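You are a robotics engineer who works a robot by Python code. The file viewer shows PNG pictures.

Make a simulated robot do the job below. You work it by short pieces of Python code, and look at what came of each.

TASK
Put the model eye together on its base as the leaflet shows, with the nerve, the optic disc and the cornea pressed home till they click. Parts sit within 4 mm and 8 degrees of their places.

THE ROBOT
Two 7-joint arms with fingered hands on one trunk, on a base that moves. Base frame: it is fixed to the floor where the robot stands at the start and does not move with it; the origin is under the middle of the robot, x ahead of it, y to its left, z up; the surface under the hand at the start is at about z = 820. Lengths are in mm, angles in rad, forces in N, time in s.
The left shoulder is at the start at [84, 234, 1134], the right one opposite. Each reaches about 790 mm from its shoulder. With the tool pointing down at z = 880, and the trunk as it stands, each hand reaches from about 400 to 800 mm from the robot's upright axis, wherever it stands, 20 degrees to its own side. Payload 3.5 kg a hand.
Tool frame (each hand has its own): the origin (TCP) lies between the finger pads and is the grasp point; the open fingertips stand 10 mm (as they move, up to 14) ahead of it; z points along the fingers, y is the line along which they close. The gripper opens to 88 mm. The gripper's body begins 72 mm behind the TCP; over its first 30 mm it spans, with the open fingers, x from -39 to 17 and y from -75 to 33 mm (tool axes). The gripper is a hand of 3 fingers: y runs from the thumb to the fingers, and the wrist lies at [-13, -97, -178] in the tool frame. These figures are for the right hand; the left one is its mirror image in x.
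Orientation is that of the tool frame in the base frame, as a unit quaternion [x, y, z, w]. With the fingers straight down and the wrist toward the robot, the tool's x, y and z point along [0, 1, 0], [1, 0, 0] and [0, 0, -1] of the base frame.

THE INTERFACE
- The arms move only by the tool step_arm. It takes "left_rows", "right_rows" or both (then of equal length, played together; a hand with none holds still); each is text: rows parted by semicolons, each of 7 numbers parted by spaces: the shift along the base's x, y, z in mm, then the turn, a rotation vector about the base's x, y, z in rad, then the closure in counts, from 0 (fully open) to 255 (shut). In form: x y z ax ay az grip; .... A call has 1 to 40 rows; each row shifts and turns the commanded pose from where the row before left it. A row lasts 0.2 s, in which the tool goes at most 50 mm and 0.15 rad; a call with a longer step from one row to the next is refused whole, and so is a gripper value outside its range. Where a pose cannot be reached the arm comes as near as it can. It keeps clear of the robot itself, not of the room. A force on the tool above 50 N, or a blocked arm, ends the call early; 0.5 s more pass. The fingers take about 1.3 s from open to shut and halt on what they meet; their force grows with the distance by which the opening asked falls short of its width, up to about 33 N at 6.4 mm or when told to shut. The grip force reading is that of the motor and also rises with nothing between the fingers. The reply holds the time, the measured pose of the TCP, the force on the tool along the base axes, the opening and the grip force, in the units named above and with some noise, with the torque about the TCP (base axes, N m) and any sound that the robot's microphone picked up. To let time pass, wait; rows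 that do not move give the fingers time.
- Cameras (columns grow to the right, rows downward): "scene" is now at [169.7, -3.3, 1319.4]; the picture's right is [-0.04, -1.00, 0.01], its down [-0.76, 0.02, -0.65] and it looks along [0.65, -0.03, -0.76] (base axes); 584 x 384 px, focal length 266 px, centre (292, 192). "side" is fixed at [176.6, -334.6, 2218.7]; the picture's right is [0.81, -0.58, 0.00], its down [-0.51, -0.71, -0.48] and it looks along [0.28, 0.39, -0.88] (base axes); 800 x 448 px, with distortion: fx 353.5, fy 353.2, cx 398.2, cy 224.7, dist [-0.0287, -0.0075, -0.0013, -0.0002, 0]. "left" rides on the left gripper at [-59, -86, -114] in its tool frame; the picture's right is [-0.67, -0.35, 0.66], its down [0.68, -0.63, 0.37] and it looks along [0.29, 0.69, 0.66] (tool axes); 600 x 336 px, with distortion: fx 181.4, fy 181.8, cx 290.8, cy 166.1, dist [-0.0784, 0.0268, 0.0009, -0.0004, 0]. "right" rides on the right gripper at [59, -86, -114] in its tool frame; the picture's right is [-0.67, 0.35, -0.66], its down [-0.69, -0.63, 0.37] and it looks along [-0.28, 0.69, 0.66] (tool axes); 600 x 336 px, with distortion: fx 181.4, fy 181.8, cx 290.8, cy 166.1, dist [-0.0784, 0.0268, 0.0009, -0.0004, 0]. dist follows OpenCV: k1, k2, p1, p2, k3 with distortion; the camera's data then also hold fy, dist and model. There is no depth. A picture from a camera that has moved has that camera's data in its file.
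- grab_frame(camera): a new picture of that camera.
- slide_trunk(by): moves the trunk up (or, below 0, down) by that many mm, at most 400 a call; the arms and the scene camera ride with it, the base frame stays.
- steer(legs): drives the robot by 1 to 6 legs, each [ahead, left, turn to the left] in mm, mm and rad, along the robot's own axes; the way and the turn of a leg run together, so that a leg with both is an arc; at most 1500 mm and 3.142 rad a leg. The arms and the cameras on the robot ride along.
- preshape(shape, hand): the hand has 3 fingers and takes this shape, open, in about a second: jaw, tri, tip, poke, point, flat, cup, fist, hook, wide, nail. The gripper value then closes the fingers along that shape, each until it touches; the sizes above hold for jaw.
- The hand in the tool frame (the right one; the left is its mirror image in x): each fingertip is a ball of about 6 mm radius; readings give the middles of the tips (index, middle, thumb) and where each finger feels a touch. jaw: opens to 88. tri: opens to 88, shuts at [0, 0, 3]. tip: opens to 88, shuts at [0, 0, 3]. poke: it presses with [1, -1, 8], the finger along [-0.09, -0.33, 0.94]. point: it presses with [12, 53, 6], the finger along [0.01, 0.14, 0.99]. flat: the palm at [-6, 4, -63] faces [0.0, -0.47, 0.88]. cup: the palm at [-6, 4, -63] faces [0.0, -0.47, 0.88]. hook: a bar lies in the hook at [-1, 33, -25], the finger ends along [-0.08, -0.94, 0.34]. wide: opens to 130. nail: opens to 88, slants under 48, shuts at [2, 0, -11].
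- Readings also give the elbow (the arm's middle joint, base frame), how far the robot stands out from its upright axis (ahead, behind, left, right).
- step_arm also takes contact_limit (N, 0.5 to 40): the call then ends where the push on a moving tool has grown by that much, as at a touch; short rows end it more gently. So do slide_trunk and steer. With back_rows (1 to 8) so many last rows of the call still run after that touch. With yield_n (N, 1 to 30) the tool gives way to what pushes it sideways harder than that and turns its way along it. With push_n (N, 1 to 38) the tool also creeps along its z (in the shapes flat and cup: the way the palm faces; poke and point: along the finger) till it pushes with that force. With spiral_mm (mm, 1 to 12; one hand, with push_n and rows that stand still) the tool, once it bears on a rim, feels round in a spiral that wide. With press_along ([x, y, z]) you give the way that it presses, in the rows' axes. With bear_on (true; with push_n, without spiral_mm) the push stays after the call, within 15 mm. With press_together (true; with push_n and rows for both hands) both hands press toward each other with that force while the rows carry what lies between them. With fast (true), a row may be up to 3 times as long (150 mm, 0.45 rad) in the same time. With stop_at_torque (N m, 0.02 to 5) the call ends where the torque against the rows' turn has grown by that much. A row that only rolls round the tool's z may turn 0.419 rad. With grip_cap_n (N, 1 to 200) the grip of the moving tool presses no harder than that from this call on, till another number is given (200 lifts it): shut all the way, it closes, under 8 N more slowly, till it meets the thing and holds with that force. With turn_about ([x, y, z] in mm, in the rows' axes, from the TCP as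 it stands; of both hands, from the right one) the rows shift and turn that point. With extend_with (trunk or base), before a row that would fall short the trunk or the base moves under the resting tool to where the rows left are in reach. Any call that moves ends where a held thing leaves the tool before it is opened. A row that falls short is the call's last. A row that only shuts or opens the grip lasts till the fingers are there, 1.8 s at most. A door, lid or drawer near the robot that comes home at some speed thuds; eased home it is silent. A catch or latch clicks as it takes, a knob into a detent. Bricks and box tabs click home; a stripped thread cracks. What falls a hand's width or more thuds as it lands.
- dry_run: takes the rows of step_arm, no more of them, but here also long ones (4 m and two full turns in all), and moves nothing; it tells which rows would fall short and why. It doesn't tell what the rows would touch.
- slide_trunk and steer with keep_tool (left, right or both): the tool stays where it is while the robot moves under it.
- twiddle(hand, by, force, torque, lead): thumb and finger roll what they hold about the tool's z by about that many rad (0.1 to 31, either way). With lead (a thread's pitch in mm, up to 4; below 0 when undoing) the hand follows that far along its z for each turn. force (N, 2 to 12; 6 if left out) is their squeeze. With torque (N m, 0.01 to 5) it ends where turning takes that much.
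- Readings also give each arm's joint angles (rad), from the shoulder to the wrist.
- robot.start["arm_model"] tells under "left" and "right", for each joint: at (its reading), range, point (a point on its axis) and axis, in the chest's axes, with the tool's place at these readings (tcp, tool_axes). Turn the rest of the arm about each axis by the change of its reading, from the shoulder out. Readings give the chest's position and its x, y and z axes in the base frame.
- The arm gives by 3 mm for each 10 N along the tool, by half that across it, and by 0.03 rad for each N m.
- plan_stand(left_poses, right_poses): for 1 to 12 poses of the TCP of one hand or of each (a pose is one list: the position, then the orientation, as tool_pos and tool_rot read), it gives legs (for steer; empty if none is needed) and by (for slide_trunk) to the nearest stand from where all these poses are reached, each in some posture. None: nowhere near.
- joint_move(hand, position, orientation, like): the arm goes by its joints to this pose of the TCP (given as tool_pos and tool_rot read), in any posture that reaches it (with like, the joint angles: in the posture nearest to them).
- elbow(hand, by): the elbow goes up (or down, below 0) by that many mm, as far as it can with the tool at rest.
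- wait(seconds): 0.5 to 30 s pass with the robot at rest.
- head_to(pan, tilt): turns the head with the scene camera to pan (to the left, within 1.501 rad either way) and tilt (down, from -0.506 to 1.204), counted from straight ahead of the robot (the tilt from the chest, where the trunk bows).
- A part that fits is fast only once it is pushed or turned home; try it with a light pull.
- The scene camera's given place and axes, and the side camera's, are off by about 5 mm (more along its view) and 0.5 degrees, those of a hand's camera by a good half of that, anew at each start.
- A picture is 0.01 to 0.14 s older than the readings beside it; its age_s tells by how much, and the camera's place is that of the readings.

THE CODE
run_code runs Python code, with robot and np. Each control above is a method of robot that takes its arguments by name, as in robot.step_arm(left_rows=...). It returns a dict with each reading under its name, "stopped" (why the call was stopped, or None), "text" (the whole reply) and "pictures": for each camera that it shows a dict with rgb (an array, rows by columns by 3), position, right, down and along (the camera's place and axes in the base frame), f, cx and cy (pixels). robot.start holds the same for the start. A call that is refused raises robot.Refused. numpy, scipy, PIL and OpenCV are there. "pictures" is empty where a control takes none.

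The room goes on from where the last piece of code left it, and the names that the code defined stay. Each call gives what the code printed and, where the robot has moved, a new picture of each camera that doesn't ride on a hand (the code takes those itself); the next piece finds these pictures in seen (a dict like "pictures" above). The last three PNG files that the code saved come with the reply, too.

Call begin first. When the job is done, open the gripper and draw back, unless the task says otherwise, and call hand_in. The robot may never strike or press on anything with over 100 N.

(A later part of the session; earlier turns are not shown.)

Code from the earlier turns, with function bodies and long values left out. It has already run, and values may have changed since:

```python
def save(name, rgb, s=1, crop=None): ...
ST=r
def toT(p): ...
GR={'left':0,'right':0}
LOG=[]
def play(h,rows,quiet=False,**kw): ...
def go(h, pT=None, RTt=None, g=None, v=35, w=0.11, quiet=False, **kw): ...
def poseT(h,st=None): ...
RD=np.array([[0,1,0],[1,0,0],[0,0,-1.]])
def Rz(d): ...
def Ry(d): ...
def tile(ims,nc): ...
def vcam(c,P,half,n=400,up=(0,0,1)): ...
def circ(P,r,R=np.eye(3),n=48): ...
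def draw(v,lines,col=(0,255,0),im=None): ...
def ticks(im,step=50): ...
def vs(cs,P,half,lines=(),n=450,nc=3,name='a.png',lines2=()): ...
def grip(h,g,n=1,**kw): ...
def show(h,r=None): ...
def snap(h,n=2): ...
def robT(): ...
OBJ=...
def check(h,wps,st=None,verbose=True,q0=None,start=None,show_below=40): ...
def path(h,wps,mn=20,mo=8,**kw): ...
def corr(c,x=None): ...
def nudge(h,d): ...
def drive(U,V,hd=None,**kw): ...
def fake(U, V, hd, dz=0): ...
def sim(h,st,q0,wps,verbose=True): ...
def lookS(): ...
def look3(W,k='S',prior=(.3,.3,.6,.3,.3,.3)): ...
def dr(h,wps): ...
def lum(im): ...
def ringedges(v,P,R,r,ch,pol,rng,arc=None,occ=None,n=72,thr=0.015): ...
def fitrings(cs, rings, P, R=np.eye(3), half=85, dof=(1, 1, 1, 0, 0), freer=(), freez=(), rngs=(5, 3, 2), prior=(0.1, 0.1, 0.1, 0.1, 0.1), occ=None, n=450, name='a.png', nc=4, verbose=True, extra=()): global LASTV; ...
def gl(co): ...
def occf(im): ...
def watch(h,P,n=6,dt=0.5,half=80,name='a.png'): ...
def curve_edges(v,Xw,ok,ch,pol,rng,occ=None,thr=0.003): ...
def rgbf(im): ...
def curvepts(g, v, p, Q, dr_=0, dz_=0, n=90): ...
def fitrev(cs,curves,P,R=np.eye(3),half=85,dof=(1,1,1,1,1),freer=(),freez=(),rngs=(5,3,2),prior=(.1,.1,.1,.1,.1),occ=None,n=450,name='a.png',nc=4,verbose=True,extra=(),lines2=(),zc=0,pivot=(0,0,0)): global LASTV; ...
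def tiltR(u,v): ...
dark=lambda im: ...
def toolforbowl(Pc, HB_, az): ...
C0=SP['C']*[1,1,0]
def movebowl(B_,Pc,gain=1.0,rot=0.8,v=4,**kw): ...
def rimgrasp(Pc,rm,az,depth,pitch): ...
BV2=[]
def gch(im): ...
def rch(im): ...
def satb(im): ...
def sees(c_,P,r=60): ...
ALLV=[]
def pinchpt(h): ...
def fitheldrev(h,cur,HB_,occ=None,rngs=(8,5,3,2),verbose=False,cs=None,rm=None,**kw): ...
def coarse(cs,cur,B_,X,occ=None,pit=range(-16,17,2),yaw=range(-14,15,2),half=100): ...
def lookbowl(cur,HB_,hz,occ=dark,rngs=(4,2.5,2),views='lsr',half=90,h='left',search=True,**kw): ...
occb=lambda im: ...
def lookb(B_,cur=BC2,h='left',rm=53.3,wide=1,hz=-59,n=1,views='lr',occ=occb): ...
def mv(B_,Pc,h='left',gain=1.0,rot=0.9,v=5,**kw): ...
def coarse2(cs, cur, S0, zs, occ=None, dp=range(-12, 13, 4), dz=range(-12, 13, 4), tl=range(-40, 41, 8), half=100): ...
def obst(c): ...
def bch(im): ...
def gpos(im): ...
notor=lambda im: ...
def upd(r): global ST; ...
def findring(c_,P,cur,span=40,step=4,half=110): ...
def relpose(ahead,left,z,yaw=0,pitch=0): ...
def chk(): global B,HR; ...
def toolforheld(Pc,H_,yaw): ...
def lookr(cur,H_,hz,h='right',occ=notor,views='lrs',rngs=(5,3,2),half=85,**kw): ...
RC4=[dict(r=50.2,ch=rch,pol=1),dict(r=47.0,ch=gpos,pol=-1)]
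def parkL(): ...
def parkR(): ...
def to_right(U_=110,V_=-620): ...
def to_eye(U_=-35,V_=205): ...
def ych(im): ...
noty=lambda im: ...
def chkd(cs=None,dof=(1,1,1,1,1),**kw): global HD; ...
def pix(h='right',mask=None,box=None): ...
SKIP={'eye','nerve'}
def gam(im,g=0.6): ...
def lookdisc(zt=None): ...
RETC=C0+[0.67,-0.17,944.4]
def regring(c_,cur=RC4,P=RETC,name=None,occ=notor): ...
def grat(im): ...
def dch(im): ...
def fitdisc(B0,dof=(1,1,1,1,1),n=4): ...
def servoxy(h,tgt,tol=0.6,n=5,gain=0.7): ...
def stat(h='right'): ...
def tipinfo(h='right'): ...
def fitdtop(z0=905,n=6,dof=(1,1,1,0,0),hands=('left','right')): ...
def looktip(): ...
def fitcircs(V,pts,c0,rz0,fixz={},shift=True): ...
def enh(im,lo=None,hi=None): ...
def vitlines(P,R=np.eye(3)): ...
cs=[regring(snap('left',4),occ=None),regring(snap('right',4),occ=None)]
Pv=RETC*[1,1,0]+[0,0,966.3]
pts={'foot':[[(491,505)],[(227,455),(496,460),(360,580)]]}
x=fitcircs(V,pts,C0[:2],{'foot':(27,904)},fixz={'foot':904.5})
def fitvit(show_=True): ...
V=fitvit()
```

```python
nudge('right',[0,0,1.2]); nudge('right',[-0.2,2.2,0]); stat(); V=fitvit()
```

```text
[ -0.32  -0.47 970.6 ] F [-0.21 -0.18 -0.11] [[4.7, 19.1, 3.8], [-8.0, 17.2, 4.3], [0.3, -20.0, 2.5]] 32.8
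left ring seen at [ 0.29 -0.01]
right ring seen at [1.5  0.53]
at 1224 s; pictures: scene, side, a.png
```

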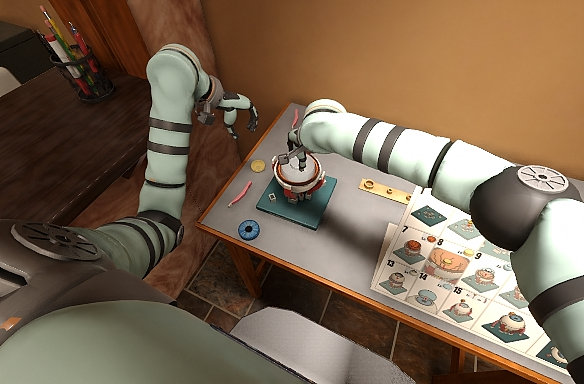

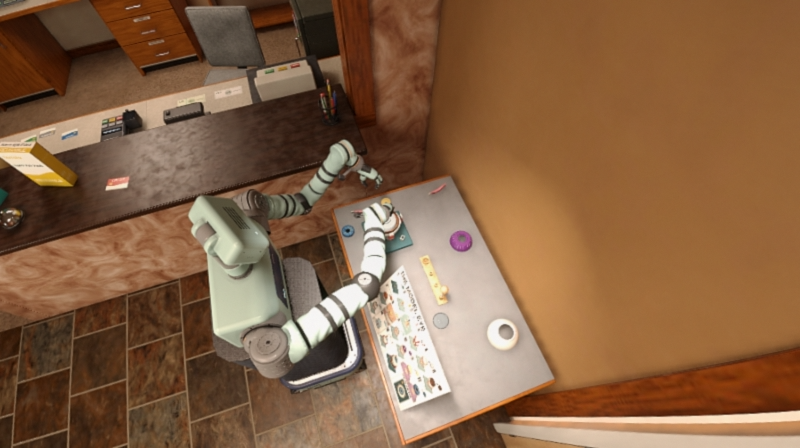

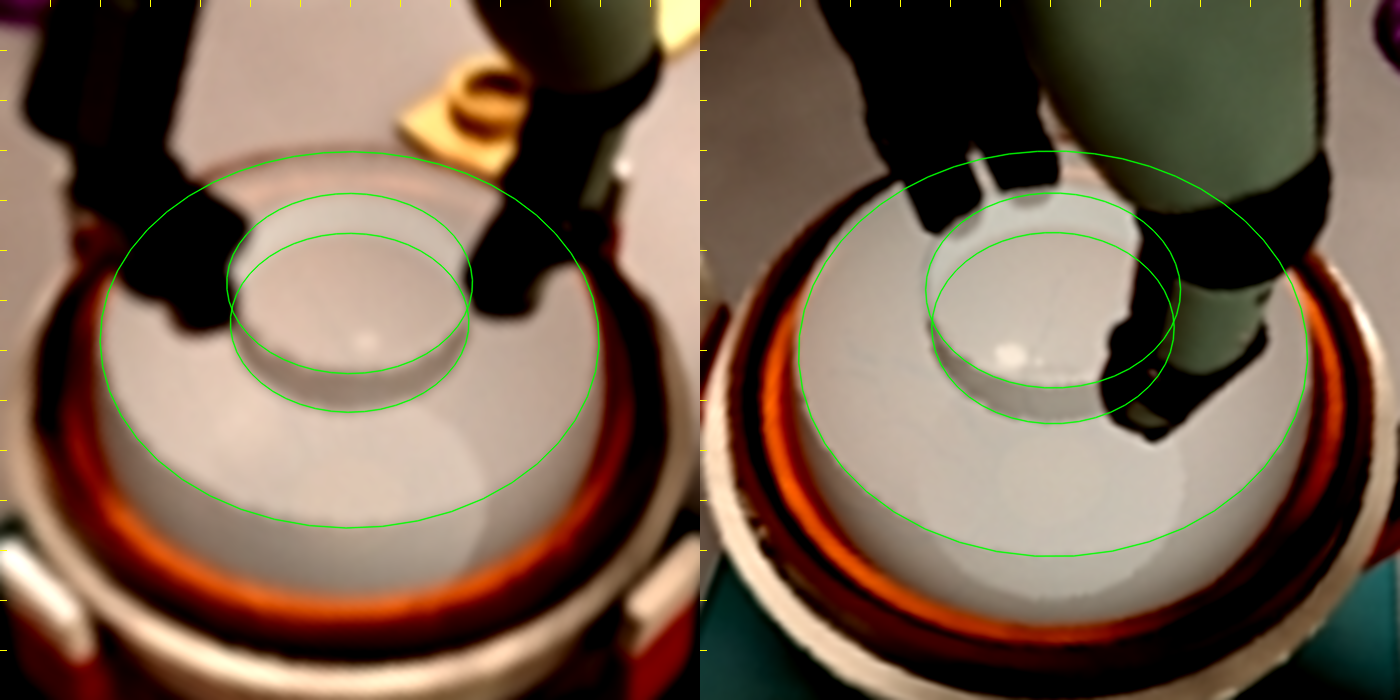

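```python
play('right',[[0]*6+[175],[0]*6+[160],[0]*6+[145],[0]*6+[125],[0]*6+[105],[0]*6+[105]],quiet=True); stat()
go('right',C0+[0,0,985],v=5,quiet=True); go('right',C0+[0,0,1020],g=20,v=15,quiet=True); stat()
upd(robot.wait(seconds=0.5)); V=fitvit()
```

```text
[ -0.35  -0.37 970.9 ] F [-0.02  0.11 -0.31] None 51.8
[  -1.56    1.25 1022.5 ] F [ 0.18 -0.26  0.4 ] None 79.2
left ring seen at [ 0.38 -0.01]
right ring seen at [2.02 0.82]
at 1229 s; pictures: scene, side, a.png
```

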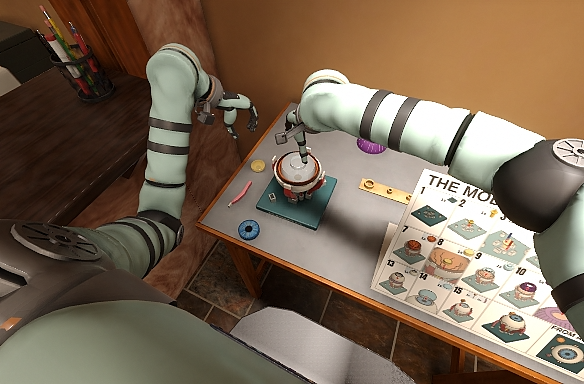

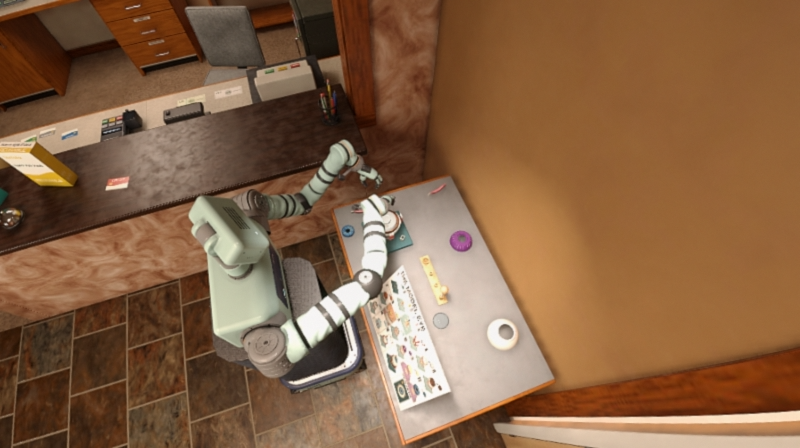

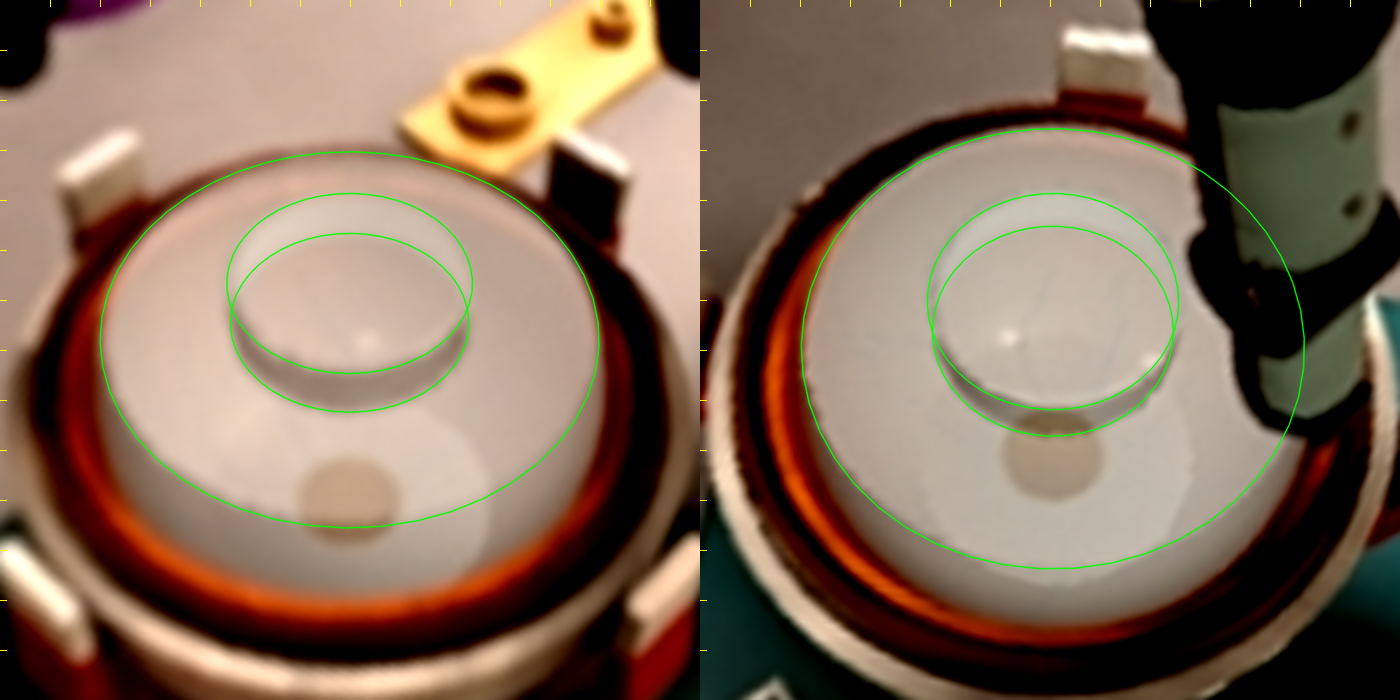

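```python
OBJ.pop('vit',None); OBJ['eye']=[455.7,417.6,61,968]
print(ST['trunk travel left (down, up)'],ST['left_joint angles'],robot.start['arm_model']['left'][0] if isinstance(robot.start['arm_model']['left'],list) else robot.start['arm_model']['left'].keys())
```

```text
[-325.0, 129.0] [0.445, 0.44, 0.393, 1.911, 1.553, -2.313, 0.478] dict_keys(['at', 'range', 'point', 'axis', 'slides', 'tcp', 'tool_axes'])
at 1229 s; pictures: none, as the robot has not moved
```

```python
PUR=np.array([742,265,0.])
SKIP.clear(); SKIP.update({'nerve','purple'})
print('LEFT from here')
for yaw in (-43.4,-25):
    Rl=Rz(yaw)@RD
    w=[(C0+[0,0,1060],Rl),(np.array([600,340,1040.]),Rl),(PUR+[0,0,950],Rl),(PUR+[0,0,828],Rl)]
    dr('left',w); check('left',w)
Rl=Rz(-43.4)@RD
w=[(C0+[0,0,1060],Rl),(C0+[0,0,952],Rl)]
dr('left',w); check('left',w)
print('RIGHT from here')
for yaw in (46.6,20):
    Rl=Rz(yaw)@RD
    w=[(C0+[0,0,1060],Rl),(np.array([600,340,1040.]),Rl),(PUR+[0,0,950],Rl),(PUR+[0,0,828],Rl)]
    dr('right',w); check('right',w)
```

```text
LEFT from here
left hand would fall short: row 2, 3, 4 (row 2: the arm would meet the other arm; short by 82.0 mm and 0.0 rad; the last pose is in reach with the trunk moved by -250.0 mm; with extend_with the robot looks for a place from which the rows are in reach)
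[ 456.  418. 1060.] ik 0.000 {} elb [ 196.  533. 1033.] q [ 0.62  0.37  0.12  1.9   1.68 -2.38  0.58]
[ 600.  340. 1040.] ik 0.000 {} elb [ 274.  453. 1106.] q [ 1.01  0.2   0.08  1.14  1.13 -1.84  0.07]
[742. 265. 950.] ik 0.385 {} elb [ 294.  357. 1185.] q [ 1.43 -0.11  1.58  0.45 -0.4  -0.92 -0.85]
[742. 265. 828.] ik 0.563 {'eye': (21, 'wrist'), 'ftable': (25, 'finger')} elb [ 273.  353. 1132.] q [ 1.26 -0.19  1.58  0.45 -0.35 -0.74 -1.05]
left hand would fall short: row 2, 3, 4 (row 2: the arm would meet the other arm; short by 136.0 mm and 0.0 rad; the last pose is in reach with the trunk moved by -300.0 mm; with extend_with the robot looks for a place from which the rows are in reach)
[ 456.  418. 1060.] ik 0.000 {} elb [ 189.  521. 1023.] q [ 0.59  0.33  0.09  2.    1.45 -2.39  0.85]
[ 600.  340. 1040.] ik 0.000 {} elb [ 265.  460. 1093.] q [ 0.95  0.22 -0.04  1.27  0.97 -1.79  0.44]
[742. 265. 950.] ik 0.327 {} elb [ 307.  400. 1198.] q [ 1.47  0.23 -1.92  0.24  2.59 -0.56 -0.23]
[742. 265. 828.] ik 0.530 {'mN': (22, 'wrist'), 'eye': (16, 'wrist'), 'ftable': (36, 'finger')} elb [ 291.  416. 1143.] q [ 1.27  0.23 -1.75  0.24  2.59 -0.37 -0.55]
every row is in reach
[ 456.  418. 1060.] ik 0.000 {} elb [ 196.  533. 1033.] q [ 0.62  0.37  0.12  1.9   1.68 -2.38  0.58]
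[456. 418. 952.] ik 0.000 {'mE': (29, 'finger'), 'mN': (25, 'finger'), 'mW': (33, 'finger'), 'mS': (34, 'finger'), 'eye': (-7, 'finger')} elb [144. 489. 986.] q [ 0.44  0.18  0.18  1.81  1.29 -2.09  0.12]
RIGHT from here
right hand would fall short: row 2, 3, 4 (row 2: the arm is stretched; short by 37.0 mm and 0.0 rad; no clear posture reaches the last pose from here; it does with the base 100.0 mm ahead and 0.0 to the left and the trunk moved by -300.0; with extend_with the 
[ 456.  418. 1060.] ik 0.000 {} elb [ 293.   71. 1264.] q [ 1.68  0.07 -1.36  1.07  1.54 -1.09  0.92]
[ 600.  340. 1040.] ik 0.074 {} elb [ 280.   98. 1237.] q [ 1.6  -0.07 -1.06  0.33  1.67 -0.98  0.08]
[742. 265. 950.] ik 0.621 {'leaflet': (26, 'fore')} elb [ 298.   14. 1197.] q [ 1.41  0.18 -1.19  0.33  2.06 -0.75 -0.46]
[742. 265. 828.] ik 0.857 {'leaflet': (-28, 'fore'), 'gland': (3, 'flange')} elb [ 286.    2. 1153.] q [ 1.28  0.18 -1.39  0.33  2.06 -0.64 -0.45]
right hand would fall short: row 2, 3, 4 (row 2: the arm is stretched; short by 28.0 mm and 0.0 rad; the last pose is in reach with the trunk moved by -300.0 mm; with extend_with the robot looks for a place from which the rows are in reach)
[ 456.  418. 1060.] ik 0.000 {} elb [ 280.  101. 1280.] q [ 1.77 -0.02 -1.45  1.04  1.49 -1.32  1.57]
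[ 600.  340. 1040.] ik 0.039 {} elb [ 262.  133. 1243.] q [ 1.69 -0.17 -1.44  0.21  1.72 -0.98  0.7 ]
[742. 265. 950.] ik 0.484 {'leaflet': (12, 'fore')} elb [ 280.   77. 1190.] q [ 1.38 -0.1  -0.31  0.21  0.55 -0.69  0.34]
[742. 265. 828.] ik 0.681 {'leaflet': (-43, 'fore'), 'ftable': (18, 'finger')} elb [ 261.   70. 1135.] q [ 1.2  -0.1  -0.77  0.21  0.74 -0.5   0.43]
at 1229 s; pictures: scene, side
```

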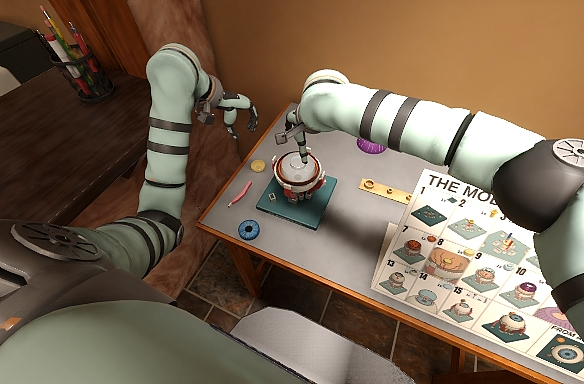

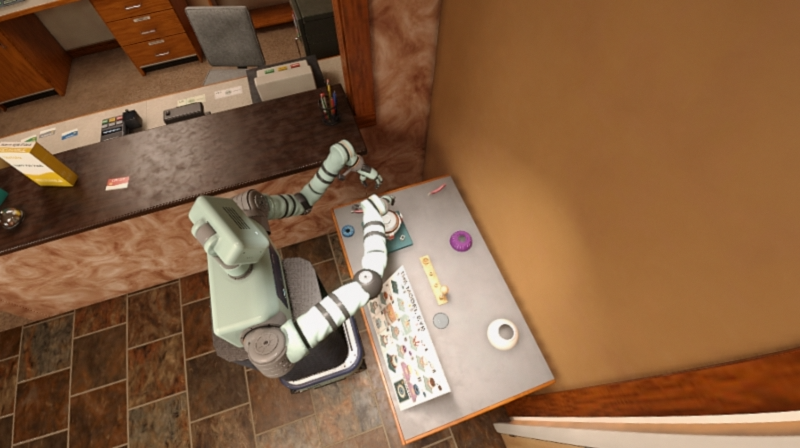

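```python
q0=np.array(ST['left_joint angles'])
for (U,V_,hd_,dz) in [(22,130,0,-60),(22,100,0,-100),(22,130,0,-130),(22,160,0,-100)]:
    st=fake(U,V_,hd_,dz); print('== stand',U,V_,hd_,dz)
    Rl=Rz(-43.4)@RD; Rp=Rz(-15)@RD
    w=[(np.array([520,420,1060.]),Rl),(np.array([600,300,1020.]),Rp),(PUR+[0,0,900],Rp),(PUR+[0,0,828],Rp),(np.array([600,300,1020.]),Rp),(C0+[0,0,1020],Rl),(C0+[0,0,952],Rl)]
    sim('left',st,q0,w)
print(robot.start['arm_model']['left']['range'])
```

```text
== stand 22 130 0 -60
[ 520.  420. 1060.] ik 0.000 {'mN': (23, 'finger'), 'mW': (4, 'finger'), 'eye': (-2, 'finger')} elb [ 270.  524. 1023.] q [ 0.75  0.63  0.2   1.8   1.98 -2.43  0.62]
[ 600.  300. 1020.] ik 0.000 {'mS': (38, 'upper')} elb [ 308.  412. 1007.] q [ 0.88  0.28 -0.03  1.67  1.13 -2.18  0.87]
[742. 265. 900.] ik 0.001 {'mS': (38, 'upper')} elb [ 370.  340. 1125.] q [ 1.35  0.19 -0.21  0.29  0.79 -1.    0.16]
[742. 265. 828.] ik 0.079 {'ftable': (1, 'finger')} elb [ 364.  344. 1103.] q [ 1.37  0.26 -1.57  0.27  1.91 -0.6   0.16]
[ 600.  300. 1020.] ik 0.030 {'ftable': (10, 'finger')} elb [ 318.  525. 1301.] q [ 1.86  1.06 -1.86  1.7   1.54 -0.82  1.18]
[ 456.  418. 1020.] ik 0.000 {} elb [ 166.  640. 1293.] q [ 1.76  1.7  -1.85  2.11  1.99 -0.66  0.03]
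[456. 418. 952.] ik 0.000 {'mE': (29, 'finger'), 'mN': (25, 'finger'), 'mW': (33, 'finger'), 'mS': (34, 'finger'), 'eye': (-7, 'finger')} elb [ 192.  636. 1275.] q [ 1.63  1.61 -1.92  2.08  1.76 -0.45  0.05]
== stand 22 100 0 -100
[ 520.  420. 1060.] ik 0.000 {'sock': (37, 'finger'), 'mN': (-9, 'finger'), 'mW': (3, 'finger'), 'eye': (-15, 'finger')} elb [ 278.  531. 1017.] q [ 0.81  0.81  0.22  1.79  2.16 -2.44  0.68]
[ 600.  300. 1020.] ik 0.000 {'mS': (13, 'upper'), 'eye': (21, 'upper')} elb [330. 426. 992.] q [ 0.96  0.46 -0.05  1.74  1.39 -2.29  1.03]
[742. 265. 900.] ik 0.000 {'mS': (8, 'upper'), 'eye': (12, 'fore')} elb [ 372.  358. 1044.] q [ 1.22  0.32 -0.2   0.76  0.88 -1.34  0.36]
[742. 265. 828.] ik 0.002 {'mE': (26, 'fore'), 'eye': (21, 'fore'), 'ftable': (-2, 'finger')} elb [ 369.  345. 1035.] q [ 1.21  0.27 -0.24  0.55  0.83 -1.07  0.2 ]
[ 600.  300. 1020.] ik 0.001 {'mE': (16, 'fore'), 'mS': (5, 'fore'), 'eye': (-2, 'fore'), 'ftable': (13, 'finger')} elb [330. 420. 989.] q [ 0.96  0.44 -0.03  1.74  1.38 -2.31  1.02]
[ 456.  418. 1020.] ik 0.000 {'mS': (16, 'upper'), 'eye': (24, 'fore')} elb [223. 542. 972.] q [ 0.56  0.78  0.33  2.06  2.21 -2.45  0.74]
[456. 418. 952.] ik 0.000 {'mE': (29, 'finger'), 'mN': (25, 'finger'), 'mW': (33, 'finger'), 'mS': (34, 'finger'), 'eye': (-7, 'finger')} elb [202. 493. 916.] q [ 0.46  0.55  0.39  2.07  2.03 -2.5   0.57]
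== stand 22 130 0 -130
[ 520.  420. 1060.] ik 0.000 {'table': (13, 'upper'), 'iris': (15, 'upper'), 'sock': (-7, 'finger'), 'mN': (-2, 'finger'), 'mW': (-5, 'finger'), 'mS': (27, 'cam'), 'eye': (-15, 'palm'), 'ftable': (29, 'finger')} elb [ 299.  568. 1010.] q [ 0.92  0.88  0.15  1.85  2.23 -2.42  0.82]
[ 600.  300. 1020.] ik 0.000 {'mS': (13, 'upper'), 'eye': (7, 'upper')} elb [357. 467. 992.] q [ 1.09  0.56 -0.18  1.77  1.54 -2.33  1.24]
[742. 265. 900.] ik 0.000 {'mE': (27, 'fore'), 'mS': (-16, 'upper'), 'eye': (-15, 'upper')} elb [ 385.  389. 1015.] q [ 1.27  0.34 -0.29  0.9   0.95 -1.46  0.53]
[742. 265. 828.] ik 0.002 {'mE': (-2, 'fore'), 'mN': (36, 'fore'), 'mS': (-4, 'upper'), 'eye': (-15, 'fore'), 'ftable': (-2, 'finger')} elb [376. 383. 994.] q [ 1.21  0.3  -0.34  0.78  0.87 -1.24  0.43]
[ 600.  300. 1020.] ik 0.000 {'mE': (-2, 'fore'), 'mN': (32, 'fore'), 'mS': (-24, 'upper'), 'eye': (-28, 'fore'), 'ftable': (13, 'finger')} elb [357. 458. 987.] q [ 1.09  0.52 -0.14  1.77  1.53 -2.38  1.23]
[ 456.  418. 1020.] ik 0.000 {'mS': (16, 'upper'), 'eye': (11, 'fore')} elb [249. 582. 966.] q [ 0.67  0.87  0.28  2.14  2.28 -2.43  0.91]
[456. 418. 952.] ik 0.000 {'table': (37, 'upper'), 'iris': (38, 'upper'), 'mE': (29, 'finger'), 'mN': (25, 'finger'), 'mW': (33, 'finger'), 'mS': (34, 'finger'), 'eye': (-7, 'finger')} elb [224. 541. 903.] q [ 0.53  0.64  0.32  2.17  2.11 -2.49  0.77]
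== stand 22 160 0 -100
[ 520.  420. 1060.] ik 0.000 {'sock': (35, 'finger'), 'mN': (18, 'finger'), 'mW': (10, 'finger'), 'eye': (2, 'finger')} elb [ 296.  568. 1012.] q [ 0.87  0.74  0.11  1.88  2.09 -2.43  0.81]
[ 600.  300. 1020.] ik 0.000 {'mS': (17, 'upper'), 'eye': (17, 'upper')} elb [342. 456. 997.] q [ 1.03  0.38 -0.16  1.72  1.33 -2.29  1.13]
[742. 265. 900.] ik 0.000 {'mS': (10, 'upper'), 'eye': (10, 'upper')} elb [ 378.  387. 1057.] q [ 1.3   0.24 -0.32  0.68  0.86 -1.28  0.46]
[742. 265. 828.] ik 0.001 {'mE': (38, 'fore'), 'eye': (29, 'fore'), 'ftable': (-2, 'finger')} elb [ 376.  365. 1056.] q [ 1.31  0.18 -0.36  0.4   0.82 -0.97  0.28]
[ 600.  300. 1020.] ik 0.000 {'mE': (23, 'fore'), 'mS': (4, 'upper'), 'eye': (0, 'fore'), 'ftable': (13, 'finger')} elb [342. 453. 995.] q [ 1.02  0.37 -0.15  1.72  1.32 -2.3   1.13]
[ 456.  418. 1020.] ik 0.000 {'mS': (22, 'upper'), 'eye': (22, 'fore')} elb [245. 582. 969.] q [ 0.64  0.72  0.19  2.16  2.13 -2.44  0.89]
[456. 418. 952.] ik 0.000 {'mE': (29, 'finger'), 'mN': (25, 'finger'), 'mW': (33, 'finger'), 'mS': (34, 'finger'), 'eye': (-7, 'finger')} elb [214. 531. 909.] q [ 0.49  0.48  0.24  2.16  1.92 -2.48  0.7 ]
[[-1.15192, 2.96706], [-0.40143, 2.56563], [-2.56563, 2.56563], [0.03491, 2.51327], [-2.86234, 2.86234], [-2.86234, 2.86234], [-3.00197, 3.00197]]
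at 1229 s; pictures: none, as the robot has not moved
```

```python
print(type(BV2),len(BV2),[ (c['hand'],np.round(c['position'])) for c in BV2])
ok=[c for c in ALLV if sees(c,PUR+[0,0,835])] if False else BV2
V=vs(BV2[:6],PUR+[0,0,835],70,n=600,nc=3)
```

```text
<class 'list'> 3 [('left', array([ 486.,  230., 1155.])), ('left', array([ 518.,  234., 1105.])), ('left', array([ 541.,  204., 1084.]))]
at 1229 s; pictures: a.png
```

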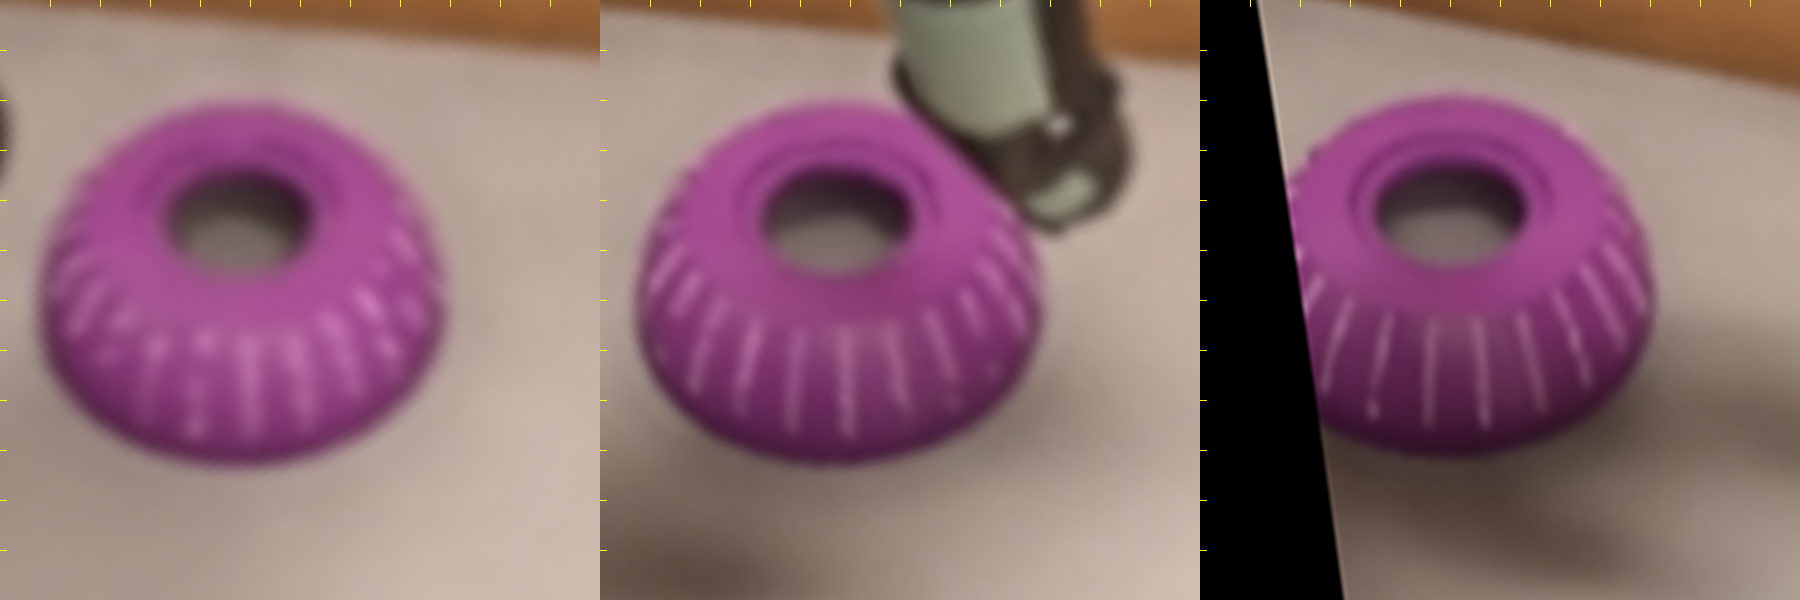

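```python
qup=np.array([1.45,0.7,-1.2,1.6,1.4,-1.2,0.9])
for (U,V_,hd_,dz) in [(22,50,0,-100),(22,20,0,-100),(22,50,0,-140)]:
  for q0 in (np.array([0.96,0.46,-0.05,1.74,1.39,-2.29,1.03]),qup):
    st=fake(U,V_,hd_,dz); print('== stand',U,V_,hd_,dz)
    Rp=Rz(-5)@RD
    w=[(np.array([600,260,1000.]),Rp),(PUR+[0,0,900],Rp),(PUR+[0,0,826],Rp),(np.array([620,270,840.]),Rp)]
    sim('left',st,q0,w)
print([ (round(l['time']),l['robot x, y, heading'],l['chest position'][2],l['left_joint angles']) for l in LOG if 'left_tool_pos' in l and toT(np.array(l['left_tool_pos']))[0]>700 and l['left_tool_pos'][2]<880][::10])
```

```text
== stand 22 50 0 -100
[ 600.  260. 1000.] ik 0.000 {'mS': (23, 'upper'), 'eye': (30, 'fore')} elb [321. 376. 979.] q [ 0.92  0.45 -0.07  1.77  1.27 -2.29  1.16]
[742. 265. 900.] ik 0.000 {'mS': (24, 'upper'), 'eye': (23, 'fore')} elb [ 366.  334. 1038.] q [ 1.18  0.39 -0.22  0.83  0.85 -1.37  0.53]
[742. 265. 826.] ik 0.002 {'mE': (26, 'fore'), 'eye': (26, 'fore'), 'ftable': (-4, 'finger')} elb [ 362.  321. 1025.] q [ 1.15  0.35 -0.27  0.63  0.78 -1.1   0.41]
[620. 270. 840.] ik 0.001 {'mE': (-10, 'fore'), 'mS': (17, 'fore'), 'eye': (-11, 'fore'), 'ftable': (-2, 'finger')} elb [268. 386. 928.] q [ 0.69  0.44 -0.21  1.55  0.86 -1.62  0.79]
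== stand 22 50 0 -100
[ 600.  260. 1000.] ik 0.002 {'leaflet': (11, 'cam'), 'gland': (-6, 'finger')} elb [ 311.  494. 1176.] q [ 1.43  1.17 -1.15  1.79  1.5  -1.37  1.35]
[742. 265. 900.] ik 0.000 {} elb [ 376.  379. 1109.] q [ 1.4   0.68 -1.15  0.84  1.44 -1.03  0.72]
[742. 265. 826.] ik 0.002 {'ftable': (-4, 'finger')} elb [ 375.  351. 1072.] q [ 1.32  0.55 -1.16  0.64  1.39 -0.85  0.59]
[620. 270. 840.] ik 0.001 {'mE': (36, 'fore'), 'eye': (28, 'fore'), 'ftable': (-2, 'finger')} elb [ 317.  477. 1090.] q [ 1.17  0.99 -1.23  1.58  1.11 -1.06  1.28]
== stand 22 20 0 -100
[ 600.  260. 1000.] ik 0.001 {'mS': (37, 'upper')} elb [314. 362. 978.] q [ 0.89  0.49 -0.02  1.76  1.29 -2.27  1.09]
[742. 265. 900.] ik 0.000 {'mS': (38, 'upper'), 'eye': (31, 'fore')} elb [ 364.  315. 1037.] q [ 1.16  0.42 -0.17  0.82  0.86 -1.37  0.46]
[742. 265. 826.] ik 0.002 {'mE': (32, 'fore'), 'eye': (35, 'fore'), 'ftable': (-4, 'finger')} elb [ 361.  303. 1025.] q [ 1.14  0.38 -0.21  0.62  0.8  -1.1   0.32]
[620. 270. 840.] ik 0.001 {'mE': (-5, 'fore'), 'mS': (30, 'fore'), 'eye': (-1, 'fore'), 'ftable': (-2, 'finger')} elb [262. 365. 928.] q [ 0.67  0.46 -0.14  1.55  0.88 -1.61  0.71]
== stand 22 20 0 -100
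[ 600.  260. 1000.] ik 0.002 {'leaflet': (11, 'cam'), 'gland': (-7, 'finger')} elb [ 296.  479. 1177.] q [ 1.4   1.24 -1.14  1.79  1.52 -1.32  1.26]
[742. 265. 900.] ik 0.000 {} elb [ 371.  363. 1109.] q [ 1.38  0.72 -1.13  0.83  1.47 -1.01  0.65]
[742. 265. 826.] ik 0.002 {'ftable': (-4, 'finger')} elb [ 372.  335. 1072.] q [ 1.3   0.59 -1.14  0.63  1.44 -0.84  0.5 ]
[620. 270. 840.] ik 0.001 {'mE': (37, 'fore'), 'eye': (30, 'fore'), 'ftable': (-2, 'finger')} elb [ 306.  461. 1093.] q [ 1.14  1.05 -1.21  1.57  1.14 -1.    1.19]
== stand 22 50 0 -140
[ 600.  260. 1000.] ik 0.000 {'mE': (30, 'fore'), 'mS': (-8, 'upper'), 'eye': (-2, 'fore')} elb [349. 385. 960.] q [ 1.03  0.52 -0.07  1.82  1.49 -2.49  1.36]
[742. 265. 900.] ik 0.000 {'mE': (9, 'fore'), 'mS': (-2, 'upper'), 'eye': (-6, 'fore')} elb [379. 345. 992.] q [ 1.2   0.43 -0.17  1.02  0.91 -1.58  0.64]
[742. 265. 826.] ik 0.002 {'mE': (-13, 'fore'), 'mS': (18, 'upper'), 'eye': (-11, 'fore'), 'ftable': (-4, 'finger')} elb [367. 342. 967.] q [ 1.12  0.4  -0.23  0.93  0.83 -1.35  0.56]
[620. 270. 840.] ik 0.000 {'table': (22, 'upper'), 'sock': (26, 'fore'), 'mE': (-30, 'fore'), 'mS': (8, 'fore'), 'eye': (-20, 'fore'), 'ftable': (-2, 'finger')} elb [287. 389. 890.] q [ 0.74  0.46 -0.15  1.69  0.96 -1.82  0.88]
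== stand 22 50 0 -140
[ 600.  260. 1000.] ik 0.002 {'leaflet': (12, 'cam'), 'gland': (-12, 'finger')} elb [ 319.  500. 1155.] q [ 1.55  1.24 -1.12  1.85  1.62 -1.46  1.38]
[742. 265. 900.] ik 0.000 {} elb [ 385.  406. 1087.] q [ 1.47  0.8  -1.13  1.04  1.46 -1.14  0.85]
[742. 265. 826.] ik 0.002 {'mE': (34, 'fore'), 'eye': (23, 'fore'), 'ftable': (-4, 'finger')} elb [ 384.  394. 1050.] q [ 1.38  0.72 -1.16  0.95  1.35 -0.98  0.81]
[620. 270. 840.] ik 0.002 {'mE': (31, 'fore'), 'eye': (21, 'fore'), 'ftable': (-2, 'finger')} elb [ 326.  492. 1070.] q [ 1.25  1.09 -1.18  1.72  1.19 -1.17  1.33]
[(677, [41.9, 61.2, -0.278], 1248.4, [0.909, 0.562, -0.553, 0.634, 0.688, -0.695, 0.696])]
at 1229 s; pictures: none, as the robot has not moved
```

```python
SKIP.clear(); SKIP.update({'nerve'})
parkR(); parkL(); print(ST['stands out'],robT())
drive(-33,50); drive(22,50,0)
```

```text
right T [ 400.64  -84.42 1198.  ] F [-0.69  0.21  0.3 ] open 79.2 gf 0.0 elb [  93. -307. 1354.]  
[ 438.  549. 1120.] ik 0.000 {'counter': (7, 'upper')} elb [ 173.  622. 1079.] q [ 0.58  0.69  0.31  1.91  1.88 -2.44  0.81]
[ 401.  447. 1150.] ik 0.000 {'counter': (11, 'upper')} elb [ 169.  594. 1051.] q [ 0.54  0.59  0.13  2.4   1.57 -2.4   1.29]
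Traceback (most recent call last):
  File "code270", line 2, in <module>
    parkR(); parkL(); print(ST['stands out'],robT())
             ~~~~~^^
  File "code214", line 3, in parkL
    p,R=poseT('left'); wl=[(np.r_[p[:2],max(p[2],1120)],R),relpose(430,250,1150,-10,15)]; path('left',wl,mn=30)
                                                                                          ~~~~^^^^^^^^^^^^^^^^^
  File "code58", line 42, in path
    assert safe(h,wps,mn,mo),'unsafe'
           ~~~~^^^^^^^^^^^^^
AssertionError: unsafe
at 1236 s; pictures: scene, side
```

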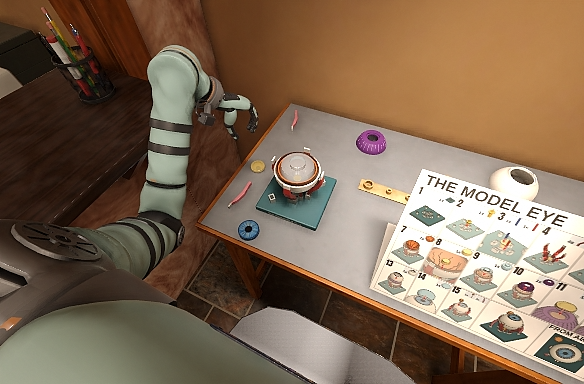

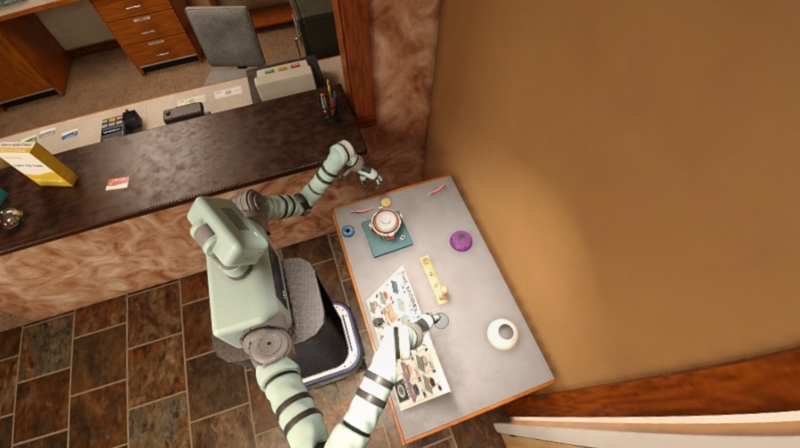

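```python
wl=[(np.array([450,470,1050.]),Rz(-15)@RD),(np.array([440,430,1130.]),Rz(-10)@Ry(-15)@RD)]
check('left',wl); dr('left',wl)
path('left',wl,mn=25); print(ST['stands out'])
drive(-33,50)
```

```text
[ 450.  470. 1050.] ik 0.000 {} elb [ 167.  532. 1016.] q [ 0.52  0.35  0.19  2.02  1.37 -2.37  0.85]
[ 440.  430. 1130.] ik 0.000 {} elb [ 184.  514. 1022.] q [ 0.58  0.3   0.15  2.27  1.28 -2.4   1.04]
every row is in reach
left T [ 438.96  429.62 1130.4 ] F [ 0.46 -0.49  0.2 ] open 27.8 gf 0.0 elb [ 188.  514. 1019.]  
[514.0, 265.0, 370.0, 585.0]
robot [-32.84  44.64  -1.02]
at 1241 s; pictures: scene, side
```

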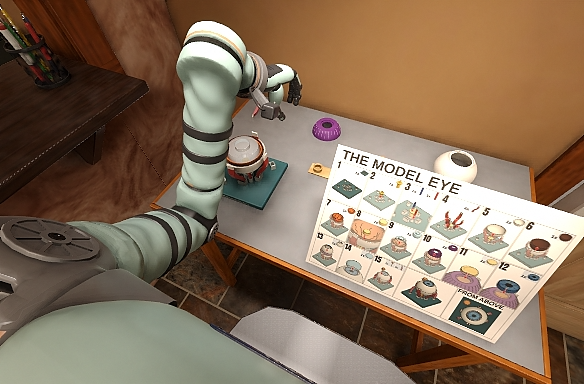

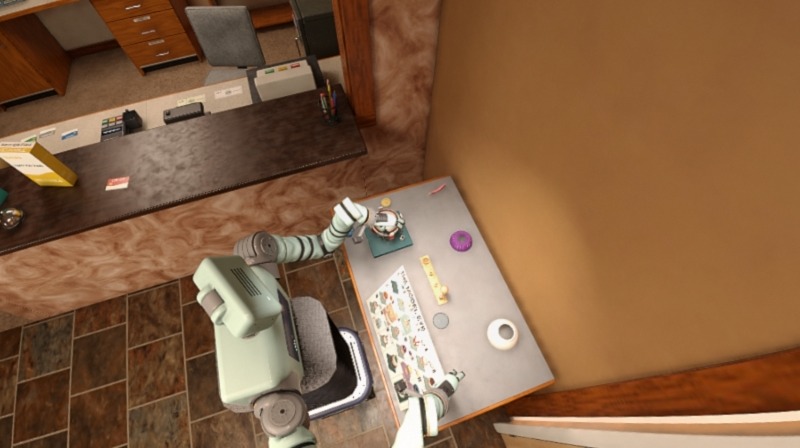

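```python
drive(20,48,0)
Rp=Rz(-5)@RD
wl=[(np.array([560,300,1080.]),Rp)]
check('left',wl); dr('left',wl)
path('left',wl,mn=25)
r=upd(robot.elbow(hand='left',by=180)); print(r['text'][:200]); show('left'); print(ST['left_joint angles'],ST['stands out'])
```

```text
robot [19.84 51.6   0.19]  
[ 560.  300. 1080.] ik 0.000 {} elb [ 268.  359. 1052.] q [ 0.73  0.32  0.1   1.81  1.18 -2.33  0.96]
every row is in reach
left T [ 561.97  299.97 1079.4 ] F [-0.06  0.19 -0.5 ] open 27.8 gf 0.0 elb [ 270.  360. 1051.]  
time: 1246.0
left_tool_pos: [624.4, 128.2, 1078.7]
left_tool_rot: [0.827, 0.563, 0.0, 0.0]
left_contact_force: [0.4, -0.4, 0.1]
left_torque: [0.01, 0.02, -0.03]
left_opening: 27.8
left_finger_force: 0
left T [ 562.8   299.28 1078.7 ] F [ 0.5  -0.27  0.1 ] open 27.8 gf 0.0 elb [ 257.  520. 1230.]  
[1.07, 1.164, -0.873, 1.838, 1.449, -1.449, 1.248] [593.0, 253.0, 538.0, 585.0]
at 1246 s; pictures: scene, side
```

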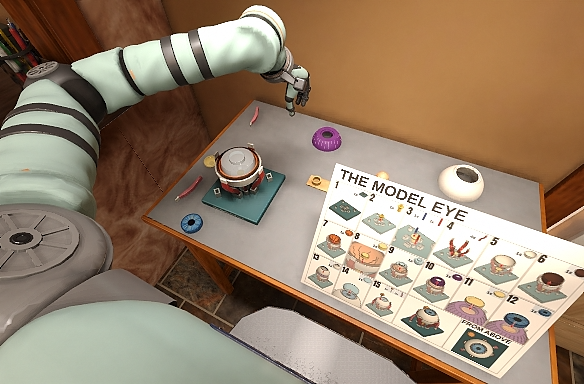

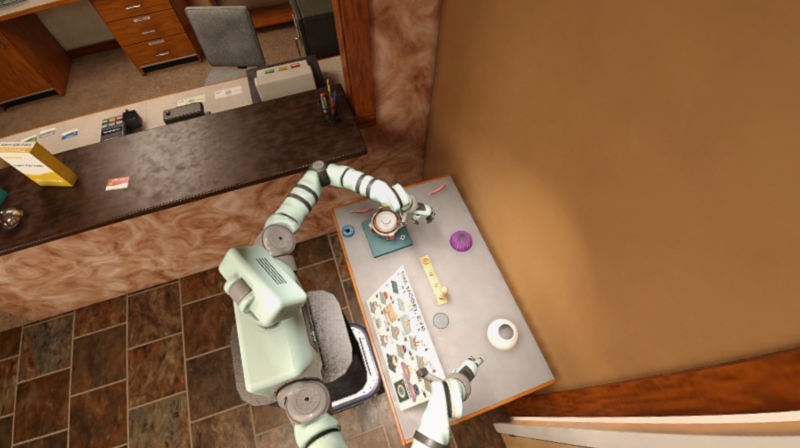

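```python
p,R=poseT('right'); print(p)
path('right',[(p+[-20,-30,90],R)],mn=25)
upd(robot.slide_trunk(by=-95)); show('left'); show('right'); print(ST['chest position'],ST['left_joint angles'])
upd(robot.preshape(shape='wide',hand='left')); GR['left']=0
w=[(np.array([690,262,960.]),Rp),(PUR+[0,0,900],Rp),(PUR+[0,0,828],Rp)]
SKIP.add('purple'); check('left',w); dr('left',w)
```

```text
[ 462.38 -230.11 1197.1 ]
right T [ 442.3  -259.27 1288.2 ] F [ 0.14 -0.48 -0.8 ] open 79.2 gf 0.2 elb [ 129. -461. 1367.]  
left T [561.53 300.05 986.7 ] F [ 0.89  0.16 -0.4 ] open 27.8 gf 0.0 elb [ 268.  531. 1141.]  
right T [ 440.74 -260.35 1194.2 ] F [0.36 0.21 0.4 ] open 79.2 gf 0.0 elb [ 139. -467. 1259.]  
[49.4, 37.7, 1153.6] [1.119, 1.264, -0.846, 1.963, 1.468, -1.461, 1.318]
[690. 262. 960.] ik 0.000 {} elb [ 351.  436. 1111.] q [ 1.29  0.85 -0.91  1.31  1.37 -1.37  1.01]
[742. 265. 900.] ik 0.000 {} elb [ 372.  377. 1091.] q [ 1.31  0.63 -0.92  0.86  1.3  -1.13  0.71]
[742. 265. 828.] ik 0.002 {'eye': (34, 'fore'), 'ftable': (-2, 'finger')} elb [ 370.  353. 1062.] q [ 1.25  0.53 -0.95  0.68  1.23 -0.93  0.59]
every row is in reach
at 1250 s; pictures: scene, side
```

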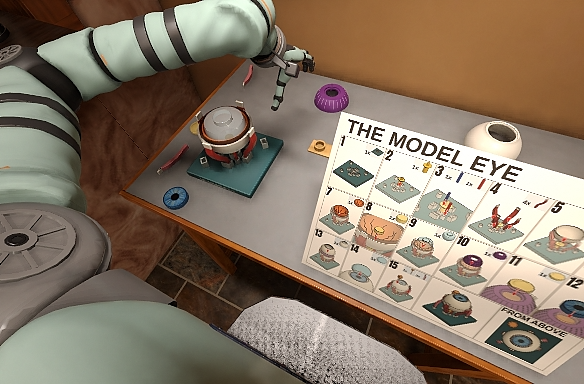

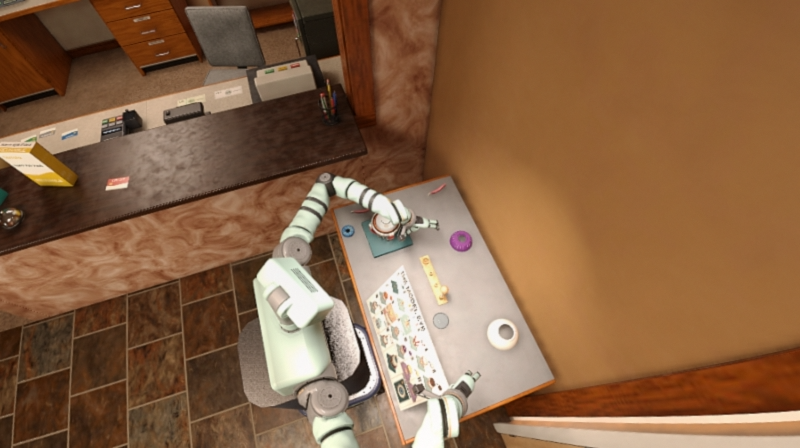

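```python
PV=[]
for p,R in [(np.array([680,320,930.]),Rz(-25)@RD),(np.array([700,250,925.]),Rz(25)@RD),(PUR+[0,0,900],Rp)]:
    path('left',[(p,R)],v=25,w=0.09); upd(robot.wait(seconds=0.5)); PV.append(snap('left',4))
V=vs(PV,PUR+[0,0,835],62,n=650,nc=3); print(ST['left_fingertips'])
```

```text
left T [680.59 319.46 928.5 ] F [0.04 0.22 0.5 ] open 129.7 gf 0.0 elb [ 324.  468. 1093.]  
left T [700.2  249.65 927.3 ] F [-0.1  0.7 -0.3] open 129.7 gf 0.2 elb [ 371.  386. 1100.]  
left T [741.41 266.89 897.1 ] F [ 0.71  1.15 -0.4 ] open 129.7 gf 0.0 elb [ 369.  378. 1088.]  
[[-5.1, 70.4, -13.2], [9.8, 69.8, -11.9], [-0.1, -70.4, -12.2]]
at 1258 s; pictures: scene, side, a.png
```

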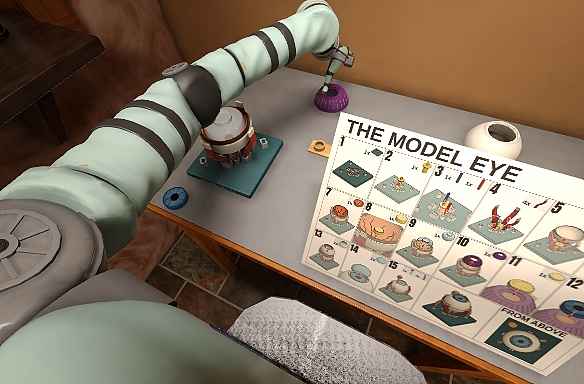

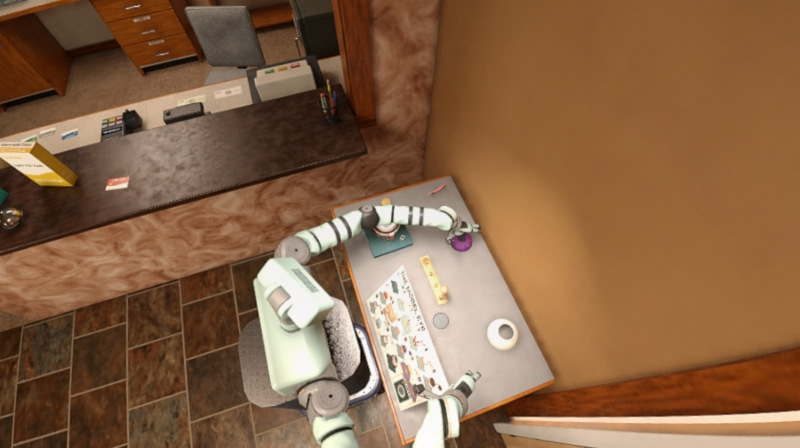

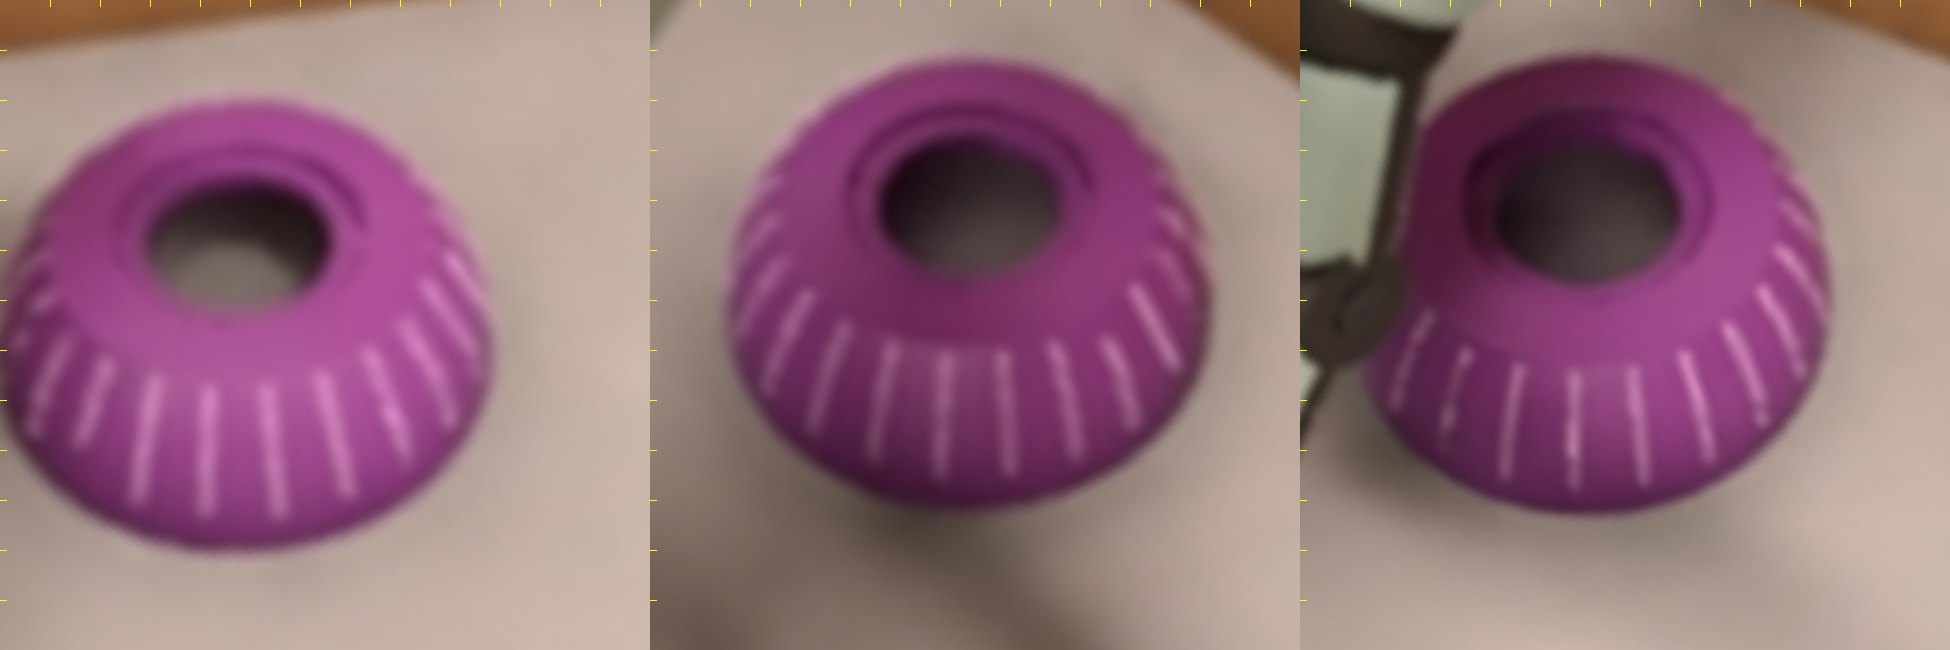

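```python
pts={'base':[[(230,553),(100,505),(400,490)],[(318,511),(170,455),(470,455)],[(292,515),(150,465),(440,460)]],
'hole':[[(145,243),(333,243),(238,178),(232,313)],[(228,207),(413,207),(320,135),(320,280)],[(193,213),(383,213),(290,143),(290,285)]],
'step':[[(240,143),(368,232),(113,225)],[(320,101),(194,195),(447,192)],[(290,106),(163,200),(417,205)]],
'sh':[[(210,385),(107,358),(372,346),(453,254)],[(296,352),(158,290),(484,286)],[(275,370),(130,312),(461,286)]]}
x=fitcircs(V,pts,(745,278),{'base':(50,820),'hole':(18,850),'step':(24,855),'sh':(38,848)},fixz={'base':820})
PUR=np.r_[x[:2],0]
def purch(im):
    a=np.asarray(im,np.float32); return (0.5*(a[...,0]+a[...,2])-a[...,1])/(a.sum(-1)/3+15)
V=vs(PV,PUR+[0,0,835],62,n=650,nc=3,lines=[circ(PUR+[0,0,x[3+2*i]],x[2+2*i]) for i in range(4)])
```

```text
centre [752.85 278.45] {'base': array([ 47.5, 820. ]), 'hole': array([ 17.2, 849.8]), 'step': array([ 23.6, 852.6]), 'sh': array([ 37.7, 856.9])} rms 0.68
at 1258 s; pictures: a.png
```

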